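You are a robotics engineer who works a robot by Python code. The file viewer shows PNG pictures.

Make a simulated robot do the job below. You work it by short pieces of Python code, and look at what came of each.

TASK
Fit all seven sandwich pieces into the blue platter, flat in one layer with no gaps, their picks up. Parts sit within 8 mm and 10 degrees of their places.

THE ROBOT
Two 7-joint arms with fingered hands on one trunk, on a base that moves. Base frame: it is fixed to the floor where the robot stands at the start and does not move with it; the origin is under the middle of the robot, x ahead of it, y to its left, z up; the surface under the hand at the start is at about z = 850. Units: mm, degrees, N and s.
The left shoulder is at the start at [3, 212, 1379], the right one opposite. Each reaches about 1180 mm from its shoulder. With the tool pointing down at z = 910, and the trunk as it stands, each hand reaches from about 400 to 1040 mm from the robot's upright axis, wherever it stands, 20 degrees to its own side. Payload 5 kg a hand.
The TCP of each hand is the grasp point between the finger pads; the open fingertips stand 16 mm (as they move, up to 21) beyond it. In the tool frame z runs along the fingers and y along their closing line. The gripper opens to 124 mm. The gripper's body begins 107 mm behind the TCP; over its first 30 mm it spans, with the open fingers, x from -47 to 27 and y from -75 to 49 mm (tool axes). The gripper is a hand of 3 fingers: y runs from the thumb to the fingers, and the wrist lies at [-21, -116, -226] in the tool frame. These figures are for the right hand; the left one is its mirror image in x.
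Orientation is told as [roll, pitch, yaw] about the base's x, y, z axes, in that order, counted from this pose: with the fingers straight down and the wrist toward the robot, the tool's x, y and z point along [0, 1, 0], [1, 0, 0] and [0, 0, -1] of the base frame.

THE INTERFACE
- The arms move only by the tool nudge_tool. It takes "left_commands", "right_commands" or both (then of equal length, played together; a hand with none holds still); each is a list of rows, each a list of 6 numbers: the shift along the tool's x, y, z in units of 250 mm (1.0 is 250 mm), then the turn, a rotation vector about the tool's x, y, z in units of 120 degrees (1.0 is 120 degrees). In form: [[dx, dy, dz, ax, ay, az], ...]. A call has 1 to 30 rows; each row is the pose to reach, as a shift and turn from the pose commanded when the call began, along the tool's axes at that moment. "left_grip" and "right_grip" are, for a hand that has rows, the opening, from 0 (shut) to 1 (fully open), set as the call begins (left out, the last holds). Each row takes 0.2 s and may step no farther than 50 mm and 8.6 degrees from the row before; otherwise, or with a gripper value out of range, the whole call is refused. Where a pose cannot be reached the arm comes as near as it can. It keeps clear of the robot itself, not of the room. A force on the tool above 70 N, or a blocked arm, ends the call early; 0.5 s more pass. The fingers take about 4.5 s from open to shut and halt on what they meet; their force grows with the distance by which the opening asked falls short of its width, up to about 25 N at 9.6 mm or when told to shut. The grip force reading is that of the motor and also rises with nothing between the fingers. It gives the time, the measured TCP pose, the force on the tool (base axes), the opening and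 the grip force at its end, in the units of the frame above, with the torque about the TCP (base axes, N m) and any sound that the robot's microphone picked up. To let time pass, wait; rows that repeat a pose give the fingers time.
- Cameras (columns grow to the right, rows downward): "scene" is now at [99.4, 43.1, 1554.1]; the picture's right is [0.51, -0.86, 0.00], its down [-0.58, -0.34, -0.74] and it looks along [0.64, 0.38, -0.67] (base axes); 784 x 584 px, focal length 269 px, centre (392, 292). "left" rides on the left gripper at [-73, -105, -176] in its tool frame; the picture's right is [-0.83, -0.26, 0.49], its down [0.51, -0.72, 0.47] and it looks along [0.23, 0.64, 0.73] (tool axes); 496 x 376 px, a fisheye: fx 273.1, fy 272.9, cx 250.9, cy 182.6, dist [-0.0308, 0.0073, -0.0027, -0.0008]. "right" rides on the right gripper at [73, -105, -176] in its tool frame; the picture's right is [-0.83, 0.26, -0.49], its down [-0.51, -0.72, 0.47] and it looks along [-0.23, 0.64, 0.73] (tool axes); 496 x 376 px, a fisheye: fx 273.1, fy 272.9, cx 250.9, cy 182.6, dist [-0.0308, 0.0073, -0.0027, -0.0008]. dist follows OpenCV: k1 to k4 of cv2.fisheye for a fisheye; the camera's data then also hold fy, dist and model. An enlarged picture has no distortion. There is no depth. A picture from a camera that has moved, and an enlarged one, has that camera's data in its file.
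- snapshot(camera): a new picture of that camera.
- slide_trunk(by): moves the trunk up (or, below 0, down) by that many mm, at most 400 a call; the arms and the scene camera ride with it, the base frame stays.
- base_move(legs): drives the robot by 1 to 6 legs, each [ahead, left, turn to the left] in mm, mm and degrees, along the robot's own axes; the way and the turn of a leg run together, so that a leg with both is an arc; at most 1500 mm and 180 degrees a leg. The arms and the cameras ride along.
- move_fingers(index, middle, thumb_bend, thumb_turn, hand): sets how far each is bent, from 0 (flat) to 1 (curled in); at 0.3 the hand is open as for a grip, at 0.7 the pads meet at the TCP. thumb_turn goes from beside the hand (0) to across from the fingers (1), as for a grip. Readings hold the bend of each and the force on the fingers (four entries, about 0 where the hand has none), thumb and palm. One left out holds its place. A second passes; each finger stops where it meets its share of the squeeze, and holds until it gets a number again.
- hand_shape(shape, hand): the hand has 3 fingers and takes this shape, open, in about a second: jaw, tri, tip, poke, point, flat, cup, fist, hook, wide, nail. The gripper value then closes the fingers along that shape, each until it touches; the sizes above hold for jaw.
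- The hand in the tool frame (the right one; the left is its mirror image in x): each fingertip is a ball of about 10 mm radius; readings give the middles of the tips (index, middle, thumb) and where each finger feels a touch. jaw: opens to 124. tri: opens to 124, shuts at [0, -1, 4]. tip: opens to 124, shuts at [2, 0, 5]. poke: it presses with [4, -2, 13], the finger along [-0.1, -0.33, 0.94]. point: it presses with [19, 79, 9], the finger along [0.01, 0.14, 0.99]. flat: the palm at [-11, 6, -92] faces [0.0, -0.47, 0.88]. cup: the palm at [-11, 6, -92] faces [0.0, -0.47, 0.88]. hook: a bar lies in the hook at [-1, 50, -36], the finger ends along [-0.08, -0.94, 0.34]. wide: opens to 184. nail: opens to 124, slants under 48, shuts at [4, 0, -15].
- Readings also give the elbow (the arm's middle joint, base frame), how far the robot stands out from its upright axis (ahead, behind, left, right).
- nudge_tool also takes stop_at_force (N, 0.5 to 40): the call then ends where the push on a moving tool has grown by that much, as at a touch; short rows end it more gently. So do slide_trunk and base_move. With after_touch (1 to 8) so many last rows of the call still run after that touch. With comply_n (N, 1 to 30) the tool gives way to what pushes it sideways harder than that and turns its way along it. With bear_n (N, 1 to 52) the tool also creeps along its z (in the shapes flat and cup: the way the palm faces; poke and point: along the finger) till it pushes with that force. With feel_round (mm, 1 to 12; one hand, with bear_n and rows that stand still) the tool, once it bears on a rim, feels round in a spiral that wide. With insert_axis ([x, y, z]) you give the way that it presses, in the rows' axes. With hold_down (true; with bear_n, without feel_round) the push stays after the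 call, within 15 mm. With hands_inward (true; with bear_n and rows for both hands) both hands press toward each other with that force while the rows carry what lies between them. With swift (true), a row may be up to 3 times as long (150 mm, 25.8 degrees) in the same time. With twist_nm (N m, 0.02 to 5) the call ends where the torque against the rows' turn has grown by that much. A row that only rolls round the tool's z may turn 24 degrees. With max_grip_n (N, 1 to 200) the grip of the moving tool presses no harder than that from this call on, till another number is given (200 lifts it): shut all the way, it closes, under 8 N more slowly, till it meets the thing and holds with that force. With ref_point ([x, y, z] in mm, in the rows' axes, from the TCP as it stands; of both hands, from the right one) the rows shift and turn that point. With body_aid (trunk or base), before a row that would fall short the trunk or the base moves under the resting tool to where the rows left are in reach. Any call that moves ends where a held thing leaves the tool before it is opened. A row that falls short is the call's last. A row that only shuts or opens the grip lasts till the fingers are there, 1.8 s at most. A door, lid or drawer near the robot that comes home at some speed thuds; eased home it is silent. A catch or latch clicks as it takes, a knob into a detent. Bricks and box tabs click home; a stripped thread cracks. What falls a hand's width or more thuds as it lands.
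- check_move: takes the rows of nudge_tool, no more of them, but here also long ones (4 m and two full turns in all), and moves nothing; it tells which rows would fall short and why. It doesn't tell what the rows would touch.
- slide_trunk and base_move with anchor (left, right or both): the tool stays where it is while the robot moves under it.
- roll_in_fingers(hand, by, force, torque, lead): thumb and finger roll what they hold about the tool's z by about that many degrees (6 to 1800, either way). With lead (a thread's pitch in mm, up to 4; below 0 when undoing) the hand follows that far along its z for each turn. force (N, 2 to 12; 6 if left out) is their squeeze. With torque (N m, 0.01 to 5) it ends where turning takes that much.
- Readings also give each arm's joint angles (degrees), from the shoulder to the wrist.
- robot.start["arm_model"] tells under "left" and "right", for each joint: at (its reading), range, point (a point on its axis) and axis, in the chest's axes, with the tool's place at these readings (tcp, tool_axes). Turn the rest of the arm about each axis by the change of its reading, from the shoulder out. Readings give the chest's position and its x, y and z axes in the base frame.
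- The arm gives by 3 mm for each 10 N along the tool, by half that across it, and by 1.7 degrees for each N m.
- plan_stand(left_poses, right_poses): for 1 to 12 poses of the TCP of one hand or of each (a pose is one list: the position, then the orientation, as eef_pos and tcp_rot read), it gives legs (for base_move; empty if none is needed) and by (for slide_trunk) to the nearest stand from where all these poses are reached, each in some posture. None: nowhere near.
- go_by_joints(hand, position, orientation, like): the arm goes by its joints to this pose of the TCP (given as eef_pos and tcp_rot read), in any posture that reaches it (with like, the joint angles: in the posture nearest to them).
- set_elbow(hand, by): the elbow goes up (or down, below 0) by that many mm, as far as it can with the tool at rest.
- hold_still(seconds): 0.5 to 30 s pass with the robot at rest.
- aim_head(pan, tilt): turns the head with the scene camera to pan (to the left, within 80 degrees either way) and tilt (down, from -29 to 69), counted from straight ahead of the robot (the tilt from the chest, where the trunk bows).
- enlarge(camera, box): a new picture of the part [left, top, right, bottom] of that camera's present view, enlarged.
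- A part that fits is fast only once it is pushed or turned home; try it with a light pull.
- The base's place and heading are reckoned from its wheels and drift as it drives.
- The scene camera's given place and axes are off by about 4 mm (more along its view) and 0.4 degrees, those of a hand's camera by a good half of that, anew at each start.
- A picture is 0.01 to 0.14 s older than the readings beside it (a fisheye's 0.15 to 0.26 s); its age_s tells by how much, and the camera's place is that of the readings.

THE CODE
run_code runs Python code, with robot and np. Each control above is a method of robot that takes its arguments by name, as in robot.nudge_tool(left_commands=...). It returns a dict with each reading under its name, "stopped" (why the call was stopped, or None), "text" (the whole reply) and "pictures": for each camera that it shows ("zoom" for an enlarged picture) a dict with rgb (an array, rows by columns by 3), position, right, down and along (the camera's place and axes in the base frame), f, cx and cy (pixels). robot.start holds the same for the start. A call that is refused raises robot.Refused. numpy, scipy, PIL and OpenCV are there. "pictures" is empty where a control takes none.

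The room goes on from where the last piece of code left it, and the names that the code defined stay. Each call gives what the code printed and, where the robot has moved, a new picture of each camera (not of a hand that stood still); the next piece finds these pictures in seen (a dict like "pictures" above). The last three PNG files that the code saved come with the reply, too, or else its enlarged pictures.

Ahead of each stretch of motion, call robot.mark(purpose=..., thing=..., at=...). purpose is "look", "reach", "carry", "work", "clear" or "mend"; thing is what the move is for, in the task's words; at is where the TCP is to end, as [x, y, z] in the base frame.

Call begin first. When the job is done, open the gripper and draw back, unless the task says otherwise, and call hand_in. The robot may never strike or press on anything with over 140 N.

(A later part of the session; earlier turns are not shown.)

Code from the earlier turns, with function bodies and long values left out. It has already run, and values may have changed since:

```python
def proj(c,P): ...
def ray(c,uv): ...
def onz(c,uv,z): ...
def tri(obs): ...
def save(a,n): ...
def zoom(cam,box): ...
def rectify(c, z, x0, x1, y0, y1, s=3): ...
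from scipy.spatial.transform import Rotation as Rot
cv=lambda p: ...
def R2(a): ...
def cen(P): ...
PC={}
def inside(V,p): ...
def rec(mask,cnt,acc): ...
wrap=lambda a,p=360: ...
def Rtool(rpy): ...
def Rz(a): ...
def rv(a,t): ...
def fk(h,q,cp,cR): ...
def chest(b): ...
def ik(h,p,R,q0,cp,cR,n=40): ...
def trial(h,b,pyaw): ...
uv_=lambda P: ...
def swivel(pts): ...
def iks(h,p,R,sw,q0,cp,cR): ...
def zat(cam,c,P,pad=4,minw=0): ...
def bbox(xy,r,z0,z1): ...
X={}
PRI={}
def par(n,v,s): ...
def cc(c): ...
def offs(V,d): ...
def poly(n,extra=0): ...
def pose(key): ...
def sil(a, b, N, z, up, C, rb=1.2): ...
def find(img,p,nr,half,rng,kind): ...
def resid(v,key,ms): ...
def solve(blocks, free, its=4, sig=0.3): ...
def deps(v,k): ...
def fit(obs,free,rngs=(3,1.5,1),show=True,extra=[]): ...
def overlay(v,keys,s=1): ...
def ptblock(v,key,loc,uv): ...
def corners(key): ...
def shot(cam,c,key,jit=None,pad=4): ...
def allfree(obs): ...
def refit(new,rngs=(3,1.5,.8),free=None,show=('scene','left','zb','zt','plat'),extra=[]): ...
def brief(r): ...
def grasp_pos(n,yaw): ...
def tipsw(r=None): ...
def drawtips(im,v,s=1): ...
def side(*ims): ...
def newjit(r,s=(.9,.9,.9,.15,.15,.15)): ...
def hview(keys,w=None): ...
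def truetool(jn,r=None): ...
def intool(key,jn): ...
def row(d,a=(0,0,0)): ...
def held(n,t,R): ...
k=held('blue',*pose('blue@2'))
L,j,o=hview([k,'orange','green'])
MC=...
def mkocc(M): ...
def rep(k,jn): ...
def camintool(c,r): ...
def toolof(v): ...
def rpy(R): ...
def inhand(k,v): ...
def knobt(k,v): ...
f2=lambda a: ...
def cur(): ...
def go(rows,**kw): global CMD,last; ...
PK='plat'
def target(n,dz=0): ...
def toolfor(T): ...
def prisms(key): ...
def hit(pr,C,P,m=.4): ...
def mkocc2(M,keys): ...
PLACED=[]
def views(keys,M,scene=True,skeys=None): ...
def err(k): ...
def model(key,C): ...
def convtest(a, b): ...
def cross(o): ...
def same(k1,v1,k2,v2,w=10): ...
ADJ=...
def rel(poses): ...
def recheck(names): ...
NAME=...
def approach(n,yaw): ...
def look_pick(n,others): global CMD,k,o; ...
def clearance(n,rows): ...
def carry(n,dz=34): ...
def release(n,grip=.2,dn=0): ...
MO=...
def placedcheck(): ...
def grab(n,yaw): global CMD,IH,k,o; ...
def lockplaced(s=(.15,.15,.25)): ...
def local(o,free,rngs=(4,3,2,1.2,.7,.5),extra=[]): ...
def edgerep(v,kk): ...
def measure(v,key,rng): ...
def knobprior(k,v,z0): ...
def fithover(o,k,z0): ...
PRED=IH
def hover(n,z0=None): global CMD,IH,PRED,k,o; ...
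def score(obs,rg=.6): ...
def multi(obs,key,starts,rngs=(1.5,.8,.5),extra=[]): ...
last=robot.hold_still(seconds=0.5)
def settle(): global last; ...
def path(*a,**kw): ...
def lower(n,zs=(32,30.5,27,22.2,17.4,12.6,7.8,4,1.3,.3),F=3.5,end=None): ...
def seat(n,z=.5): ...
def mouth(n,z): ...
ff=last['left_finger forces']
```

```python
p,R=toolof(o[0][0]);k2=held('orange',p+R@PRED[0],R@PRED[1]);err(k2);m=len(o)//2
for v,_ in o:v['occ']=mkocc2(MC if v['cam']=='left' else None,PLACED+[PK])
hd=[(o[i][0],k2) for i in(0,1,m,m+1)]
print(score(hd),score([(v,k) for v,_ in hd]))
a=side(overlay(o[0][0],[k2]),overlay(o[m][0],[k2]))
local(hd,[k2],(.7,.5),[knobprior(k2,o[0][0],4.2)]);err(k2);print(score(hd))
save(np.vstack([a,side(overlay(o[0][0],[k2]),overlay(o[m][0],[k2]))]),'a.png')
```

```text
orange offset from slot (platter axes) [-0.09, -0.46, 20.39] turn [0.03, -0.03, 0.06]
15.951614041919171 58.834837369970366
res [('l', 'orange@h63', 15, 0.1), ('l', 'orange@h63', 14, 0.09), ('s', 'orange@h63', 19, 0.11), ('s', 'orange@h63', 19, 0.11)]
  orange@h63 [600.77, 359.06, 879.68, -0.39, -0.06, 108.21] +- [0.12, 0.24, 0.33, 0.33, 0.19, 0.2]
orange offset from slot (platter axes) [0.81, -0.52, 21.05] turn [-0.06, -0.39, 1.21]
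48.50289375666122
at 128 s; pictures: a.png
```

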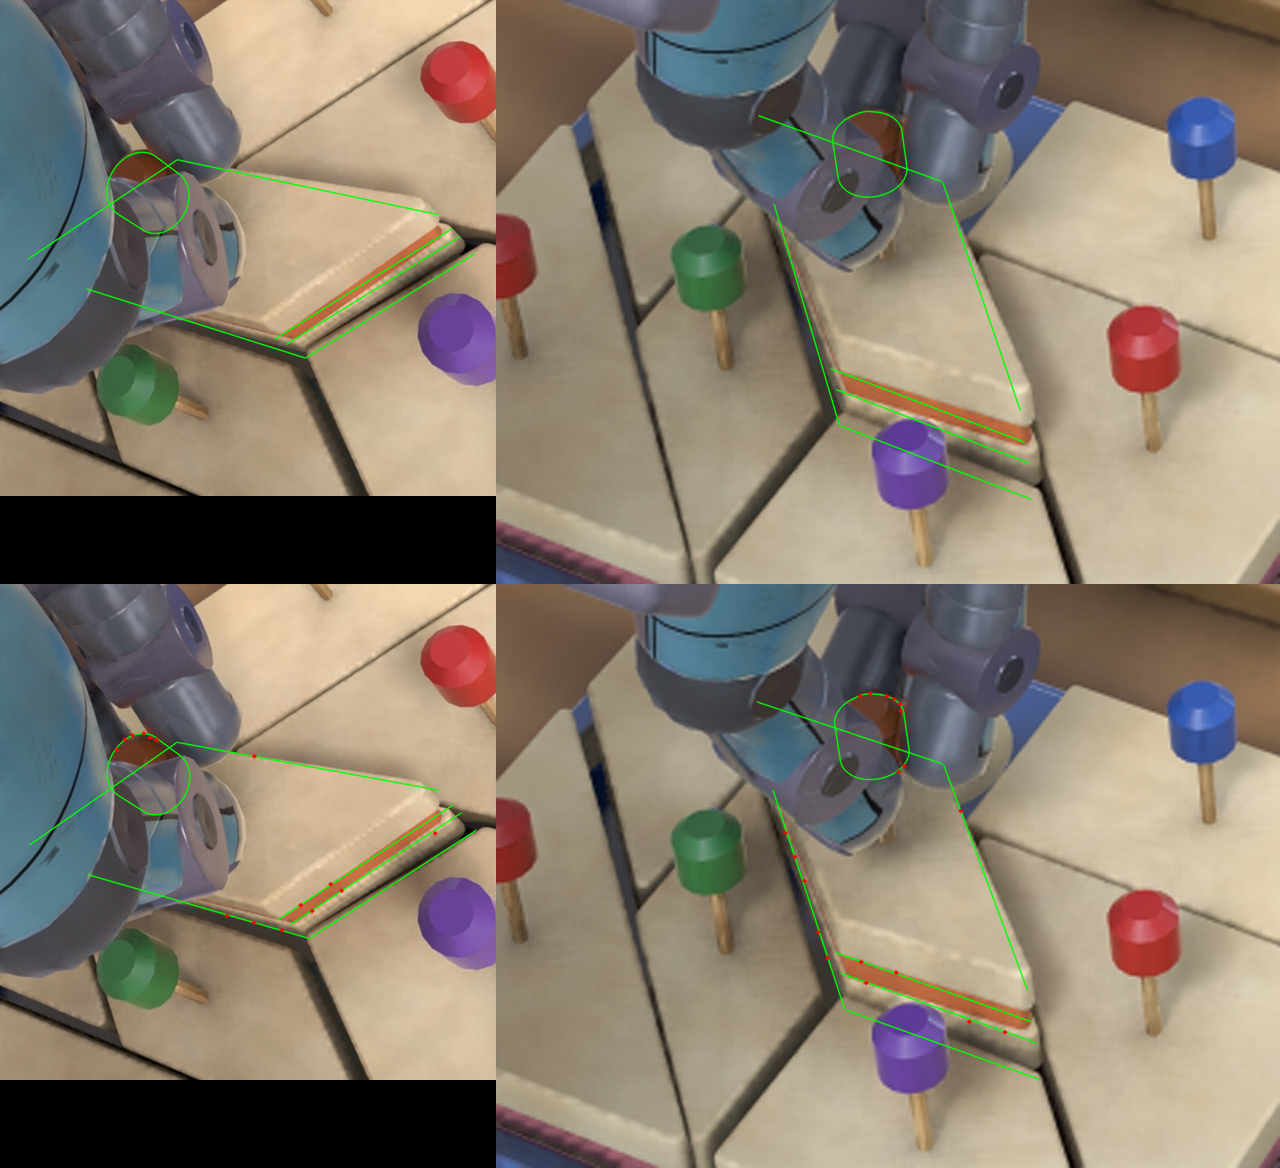

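```python
hd=[(o[i][0],k) for i in(0,1,m,m+1)]
PRI[k]=(X[k].copy(),np.array([3,3,2,3,3,5]))
for r in multi(hd,k,[(0,0,0,0,0,0),(0,0,0,0,0,1),(1,0,0,0,-1,0),(-1,0,0,0,1,0),(0,1,0,1,0,0),(0,-1,0,-1,0,0),(0,0,1,0,0,0)],(1.5,1,.7,.5),[knobprior(k,o[0][0],4.)]):print(r)
local(hd,[k],(.6,.5),[knobprior(k,o[0][0],4.)]);err(k);print(knobt(k,o[0][0]))
edgerep(*hd[0]);edgerep(*hd[2])
t,R=pose(k);tp,Rp=pose(PK);print((np.c_[poly('orange')[0],np.zeros(4)]@R.T+t-tp)@Rp-[0,0,X['td'][4]])
t,R=pose('purple@in');print((np.c_[poly('purple')[0],np.zeros(4)]@R.T+t-tp)@Rp-[0,0,X['td'][4]])
save(side(overlay(o[0][0],[k],2),overlay(o[m][0],[k],2)[100:1092,300:1250]),'a.png')
```

```text
(74, [600.2, 358.11, 880.08, -1.03, 0.3, 110.38])
(64, [600.75, 357.15, 879.93, -2.17, -0.19, 109.51])
(64, [600.75, 357.15, 879.93, -2.17, -0.19, 109.51])
(64, [600.76, 357.16, 879.99, -2.09, -0.26, 109.55])
(64, [600.76, 357.16, 880.0, -2.09, -0.26, 109.55])
(64, [600.76, 357.16, 880.0, -2.08, -0.26, 109.55])
(57, [600.82, 357.75, 879.74, -1.79, -0.14, 109.29])
res [('l', 'orange@h61', 24, 0.17), ('l', 'orange@h61', 25, 0.15), ('s', 'orange@h61', 31, 0.06), ('s', 'orange@h61', 31, 0.13)]
  orange@h61 [600.17, 358.04, 880.08, -1.04, 0.35, 110.46] +- [0.09, 0.16, 0.28, 0.28, 0.16, 0.1]
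orange offset from slot (platter axes) [1.6, -1.39, 21.44] turn [-0.67, -0.88, 3.46]
[4.4 0.6 3.2]
left orange@h61 [(('bot', 1), 3, -0.08), (('bot', 2), 1, 0.11), (('sh', 2), 5, -0.17), (('sl', 2), 5, -0.17), (('top', 3), 4, 0.34), ('knob', 6, 0.12)]
scene orange@h61 [(('bot', 1), 8, -0.03), (('sh', 2), 5, 0.0), (('sl', 2), 3, 0.08), (('top', 3), 7, -0.08), ('knob', 8, -0.05)]
[[  0.1  21.2  21.2]
 [-44.8  18.4  20.5]
 [  3.7 -24.5  21.7]
 [ 48.6 -21.8  22.4]]
[[  2.1 -70.3   0. ]
 [ 94.3 -71.6   0. ]
 [ 49.1 -25.1   0. ]
 [  2.7 -24.5   0. ]]
at 128 s; pictures: a.png
```

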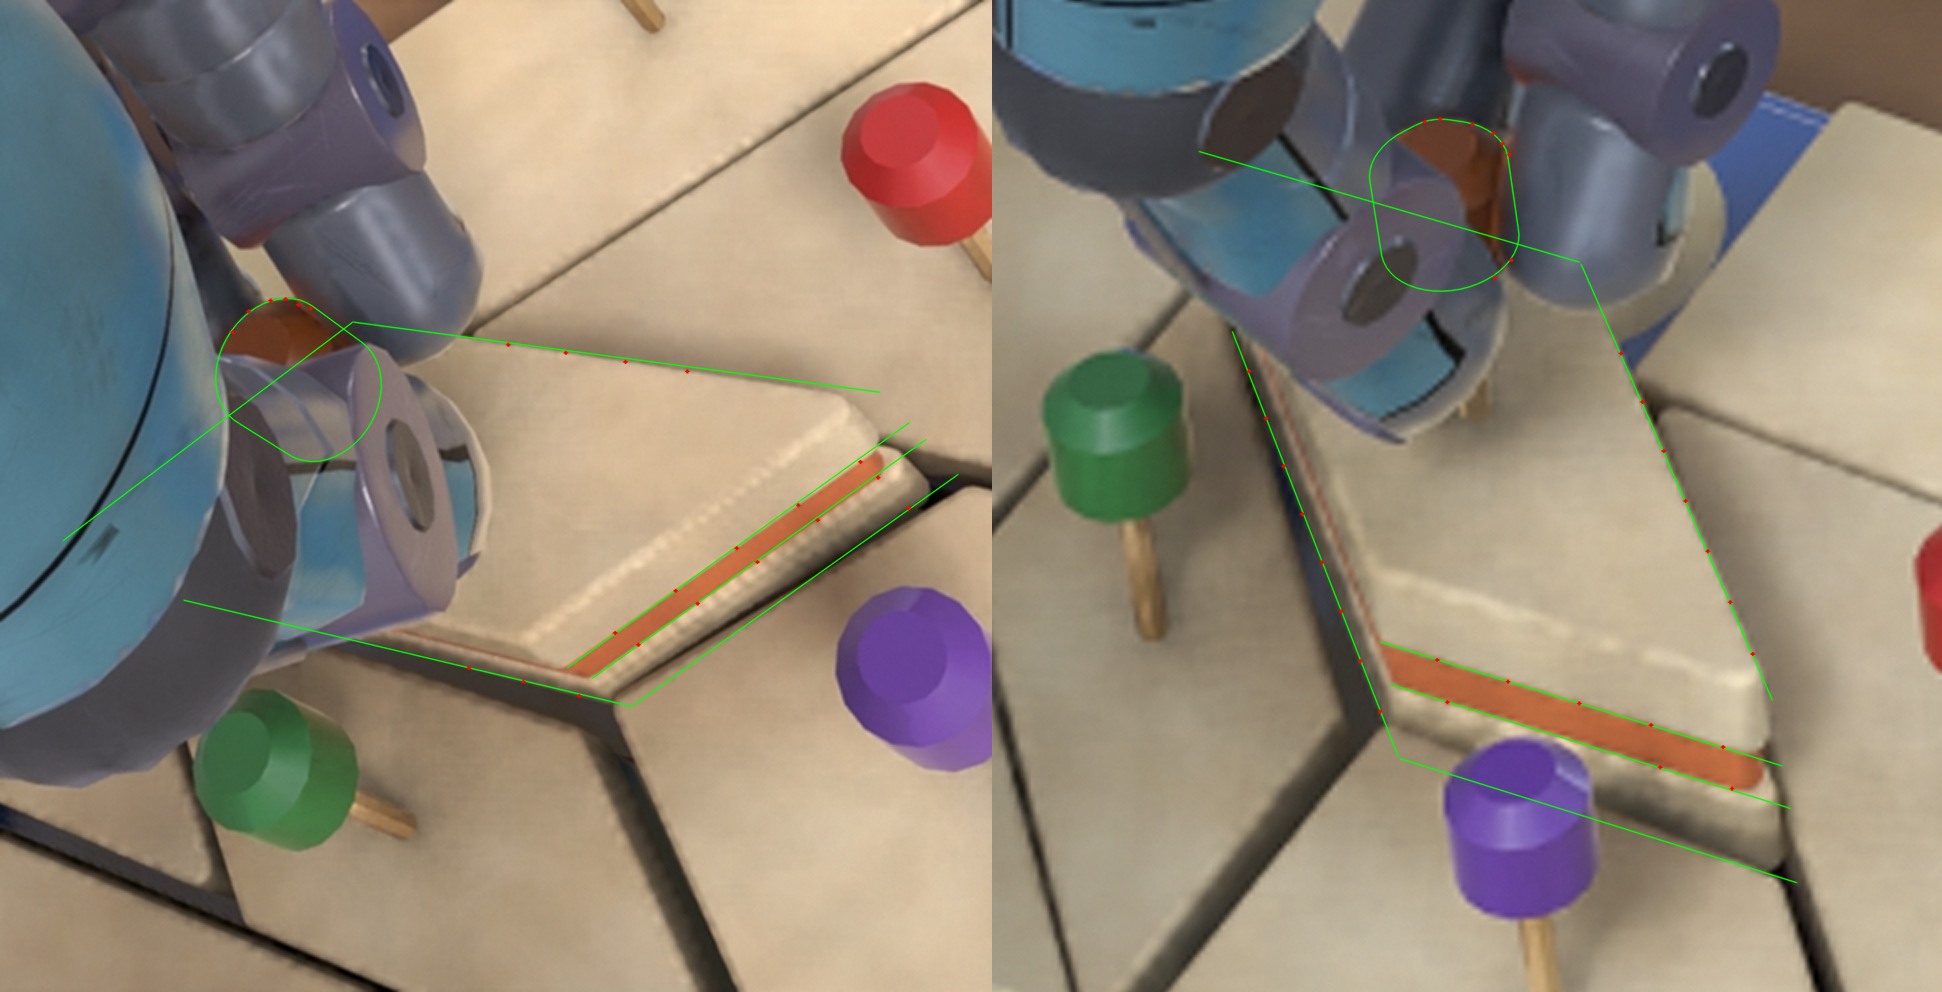

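```python
CMD=toolof(o[0][0]);IH=inhand(k,o[0][0]);t,R=pose(k);z0=err(k)[0][2];ADJ['orange']=(.8,-.6);ps=[]
for z,a in((19,.1),(15.5,.25),(11.5,.5),(7.5,.75),(4,.85),(1.6,.85),(.3,.85)):
    T,RT=target('orange',z);tt=t*(1-a)+T*a;tt[2]=T[2]
    ps.append(toolfor((tt,Rot.from_rotvec(a*Rot.from_matrix(RT@R.T).as_rotvec()).as_matrix()@R)))
go(rel(ps),stop_at_force=3);settle();Z0=3.5;hover('orange')
```

```text
orange offset from slot (platter axes) [1.6, -1.39, 21.44] turn [-0.67, -0.88, 3.46]
t 129.6 stop None pos [599.9, 353.8, 922.0] rot [-0.3, -1.9, 8.8] F [0.1, 0.9, 0.6] w 4.7 g 6.4 ff [4.2, 5.8, 0.1, 0.1, 5.0, 0.1]
  tips [[-9.0, 7.2, 4.0], [14.8, 11.7, 5.0], [-1.6, -13.5, 3.3]] q [-8.2, 17.9, 47.5, 121.7, 36.6, -83.1, -11.9] elbow uv [170.1 148.  940.4] chest [137.8, -201.4, 1380.5]
   ['left_touch: [[-0.9, 5.7, 3.5], [9.4, 6.7, 3.9], [1.3, -5.0, 3.2]]', "left joints allow a turn about the tool's z of: [210.0, -260.0]"]
  aim [600.8 354.9 920.1] [-0.05, -2.22, 8.65]
settled [599.8, 353.7, 922.5] [-0.4, -2.2, 8.9] [-0.03, -0.32, 1.23] [3.0, 4.9, 0.0, 0.1, 5.4, 0.0]
  orange@h64 [601.88, 357.24, 859.19, -1.26, -0.51, 106.93] +- [0.41, 0.71, 0.35, 0.75, 0.45, 0.18]
  j70 [-0.3, 1.25, 0.12, -0.04, -0.12, 0.08] +- [0.05, 0.05, 0.07, 0.04, 0.04, 0.03]
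  j71 [0.2, 0.7, -0.96, 0.0, -0.02, -0.01] +- [0.09, 0.13, 0.19, 0.03, 0.03, 0.02]
[('l', 'orange@h64', 13, 0.15), ('l', 'plat', 24, 0.16), ('s', 'orange@h64', 20, 0.13), ('s', 'plat', 65, 0.04)]
blue offset from slot (platter axes) [-0.62, -0.08, 0.0] turn [0.0, 0.0, -0.04]
red2 offset from slot (platter axes) [0.75, 0.74, 0.0] turn [0.0, 0.0, -0.2]
purple offset from slot (platter axes) [0.32, 0.49, 0.0] turn [0.0, 0.0, -0.86]
yellow offset from slot (platter axes) [-0.07, 1.12, 0.0] turn [0.0, 0.0, -0.08]
red1 offset from slot (platter axes) [0.3, -0.03, 0.0] turn [0.0, 0.0, 0.79]
green offset from slot (platter axes) [-0.6, 0.3, 0.0] turn [0.0, 0.0, 0.06]
orange offset from slot (platter axes) [2.37, 0.31, 0.55] turn [0.12, -1.36, -0.08]
knob [4.57, 0.61, 3.18] tool [601.3 353.9 920.4] [-0.49, -2.06, 8.75]
at 130 s; pictures: scene, left, a.png
```

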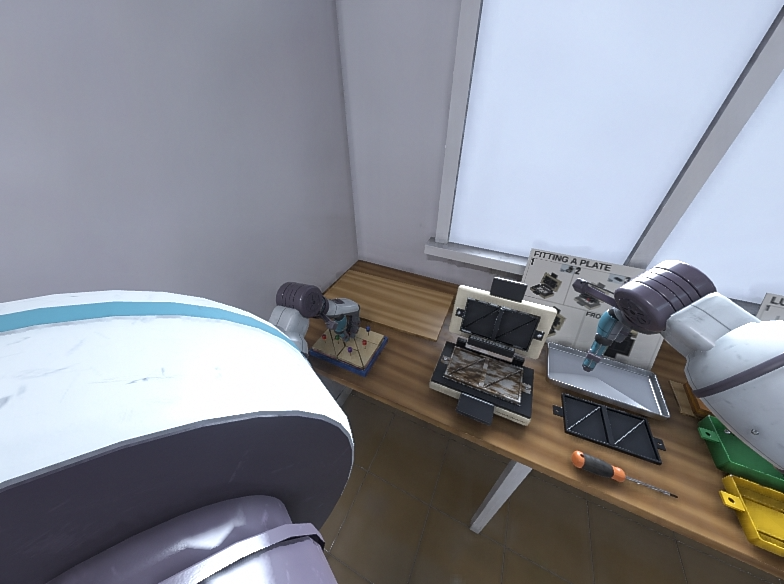

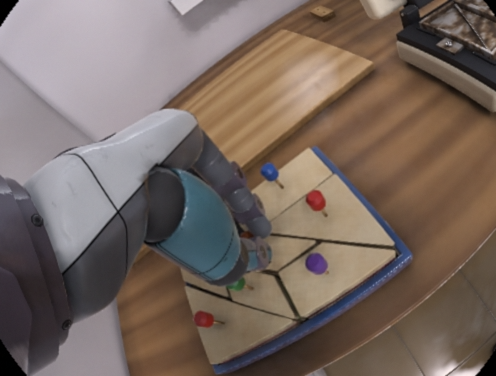

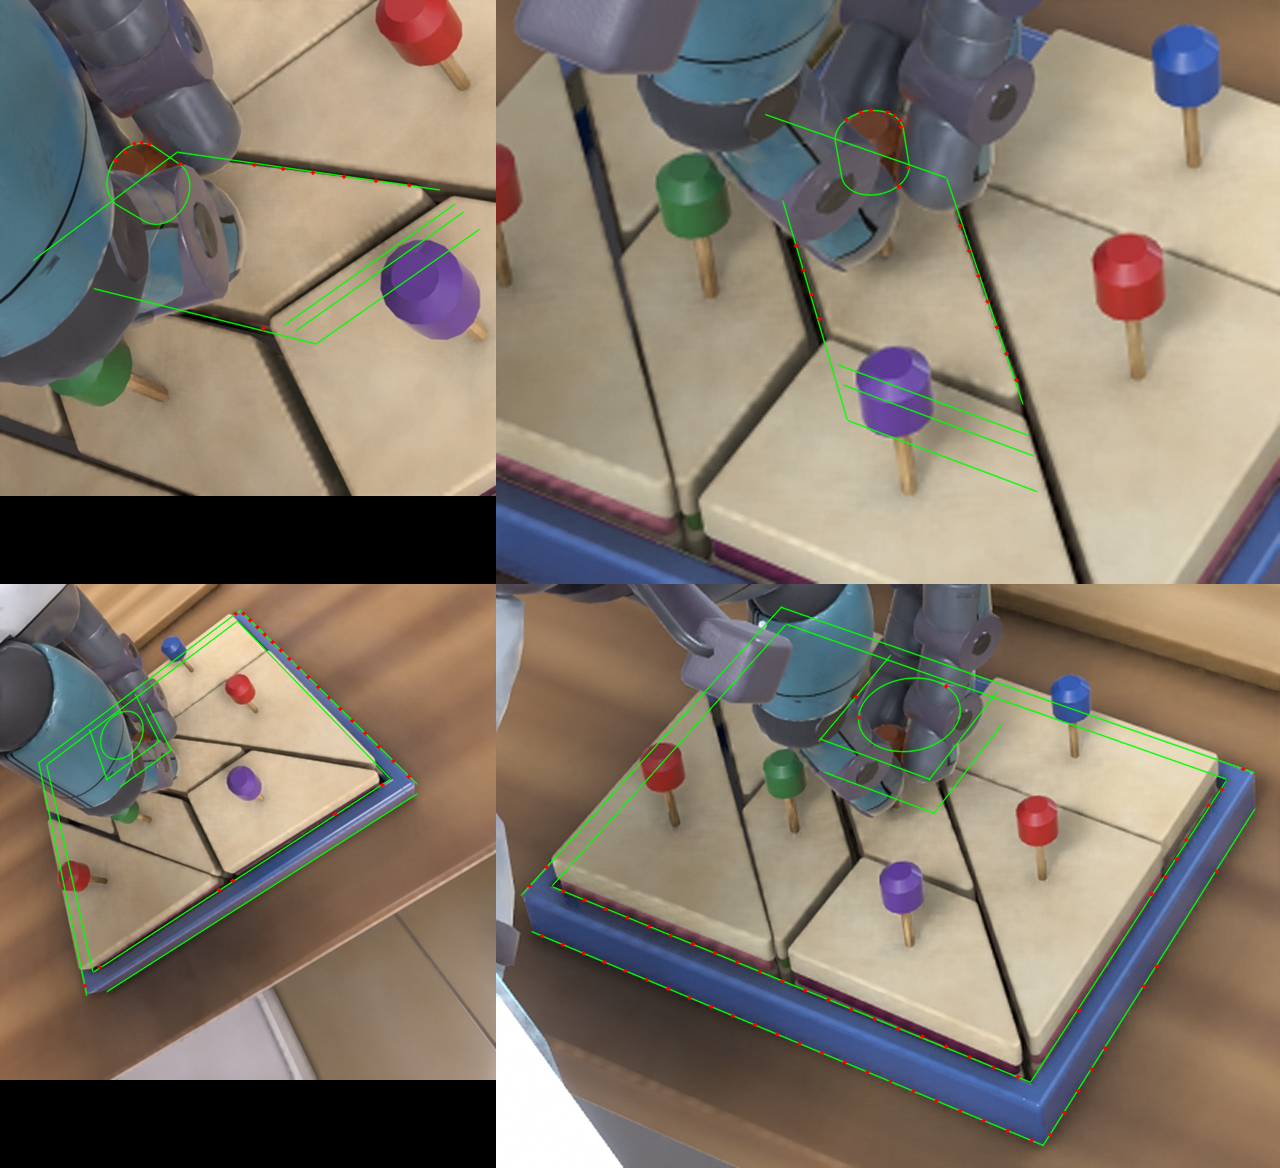

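```python
t,R=pose(k);par('orange@in',[601.3,358.5,107],[2,2,3]);PLACED.append('orange@in')
p0,R0=CMD;robot.mark(purpose='clear',thing=NAME['orange'],at=(p0+[25,15,140]).tolist())
go(rel([(p0+d,R0) for d in[(0,0,0)]*3+[(0,0,5),(0,0,18),(0,0,40),(6,4,72),(15,9,104),(22,13,128),(25,15,140)]]),left_grip=.2)
settle()
lockplaced((1.5,1.5,2))
o,jl,js=views([PK]+PLACED,MO);local(o,[jl,js]+PLACED,(3,2,1,.6))
ADJ={n:(0,0) for n in PC}
for q in PLACED:err(q)
m=len(o)//2
# free heights and tilts
for i,q in enumerate(PLACED):
    n=q.split('@')[0];kk=n+'@f';t,R=pose(q);par(kk,[*t,0,0,X[q][2]],[3,3,5,3,3,3]);bl=[]
    for v in(o[1+i][0],o[m+1+i][0]):bl.append((lambda v=v:resid(v,kk,v['ms'][q]),[kk]))
    solve(bl,[kk],5,.2);print(n,'height',f2(X[kk][2]-t[2]),'tilt',f2(X[kk][3:5]))
v=shot('scene',robot.snapshot(camera='scene')['pictures']['scene'],np.vstack([corners(q) for q in[PK]+PLACED]))
save(side(v['rgb'],o[0][0]['rgb']),'a.png')
```

```text
t 133.5 stop None pos [625.7, 368.3, 1059.5] rot [0.0, -2.0, 8.7] F [-0.8, -0.8, -0.3] w 23.9 g 0.1 ff [0.0, 0.0, 0.1, 0.1, 0.1, 0.1]
  tips [[-7.6, 21.3, 5.8], [15.4, 22.8, 5.1], [-0.2, -22.5, 3.9]] q [-0.5, 29.9, 49.5, 124.9, 41.3, -98.2, -3.9] elbow uv [269.4 201.5 977.9] chest [137.4, -201.2, 1381.0]
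   ["left joints allow a turn about the tool's z of: [200.0, -260.0]"]
  aim [ 626.3  368.9 1060.4] [-0.49, -2.06, 8.75]
settled [625.5, 368.1, 1059.3] [0.0, -2.0, 8.7] [-0.18, 0.12, -0.02] [0.0, 0.1, 0.0, 0.0, 0.1, 0.0]
res [('l', 'plat', 66, 0.06), ('l', 'blue@in', 40, 0.07), ('l', 'red2@in', 42, 0.1), ('l', 'purple@in', 37, 0.07), ('l', 'yellow@in', 32, 0.07), ('l', 'red1@in', 31, 0.04), ('l', 'green@in', 41, 0.06), ('l', 'orange@in', 33, 0.07), ('s', 'plat', 80, 0.11), ('s', 'blue@in', 44, 0.05), ('s', 'red2@in', 40, 0.07), ('s', 'purple@in', 47, 0.03), ('s', 'yellow@in', 34, 0.05), ('s', 'red1@in', 58, 0.02), ('s', 'green@in', 30, 0.06), ('s', 'orange@in', 31, 0.03)]
  j72 [1.3, 1.03, -0.78, -0.19, -0.01, 0.0] +- [0.15, 0.16, 0.12, 0.05, 0.04, 0.02]
  j73 [0.39, 0.88, -1.5, 0.05, 0.0, 0.02] +- [0.13, 0.16, 0.23, 0.03, 0.03, 0.02]
  blue@in [660.46, 329.0, -73.07] +- [0.06, 0.06, 0.11]
  red2@in [613.38, 296.34, 106.93] +- [0.06, 0.06, 0.08]
  purple@in [563.99, 308.64, -73.86] +- [0.05, 0.07, 0.08]
  yellow@in [614.77, 436.94, -163.39] +- [0.07, 0.08, 0.12]
  red1@in [543.83, 410.24, -72.19] +- [0.05, 0.08, 0.06]
  green@in [569.94, 376.5, 16.86] +- [0.05, 0.08, 0.09]
  orange@in [601.5, 359.19, 108.08] +- [0.05, 0.08, 0.11]
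blue offset from slot (platter axes) [-0.57, -0.4, 0.0] turn [0.0, 0.0, -0.08]
red2 offset from slot (platter axes) [0.94, 0.88, 0.0] turn [0.0, 0.0, -0.07]
purple offset from slot (platter axes) [1.33, -0.2, 0.0] turn [0.0, 0.0, -0.86]
yellow offset from slot (platter axes) [-0.12, 0.77, 0.0] turn [0.0, 0.0, -0.4]
red1 offset from slot (platter axes) [-0.66, -0.4, 0.0] turn [0.0, 0.0, 0.8]
green offset from slot (platter axes) [-0.65, -1.27, 0.0] turn [0.0, 0.0, -0.14]
orange offset from slot (platter axes) [1.19, -0.08, 0.0] turn [0.0, 0.0, 1.08]
blue height 0.41 tilt [-0.12, 0.11]
red2 height 0.3 tilt [-0.22, 0.25]
purple height 0.08 tilt [0.06, -0.0]
yellow height 0.43 tilt [0.03, 0.12]
red1 height 0.06 tilt [-0.01, -0.07]
green height 0.18 tilt [0.13, 0.11]
orange height 0.14 tilt [-0.16, 0.02]
at 134 s; pictures: scene, left, a.png
```

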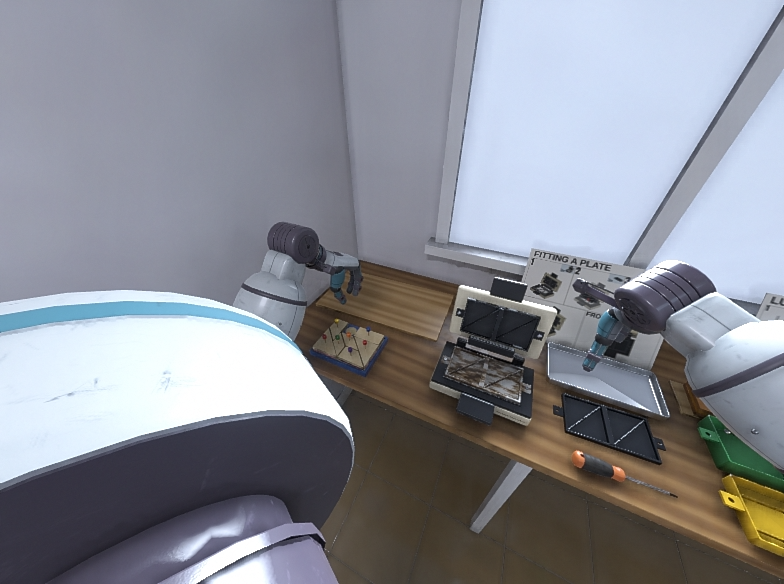

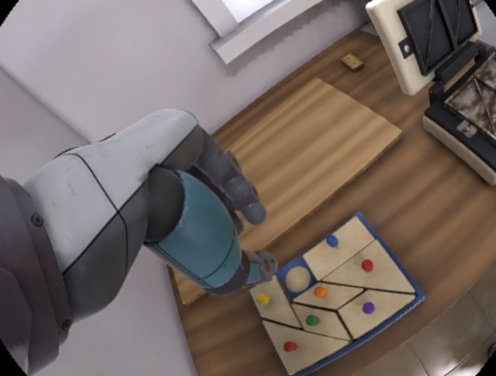

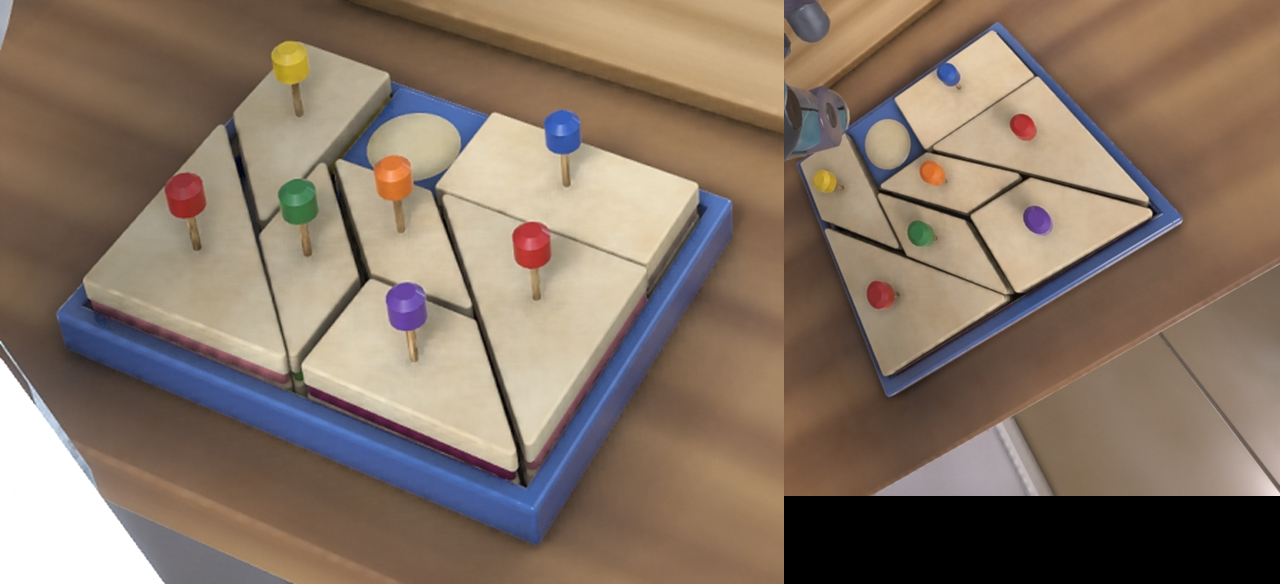

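Request:
hand_in()

```text
Handed in.
```

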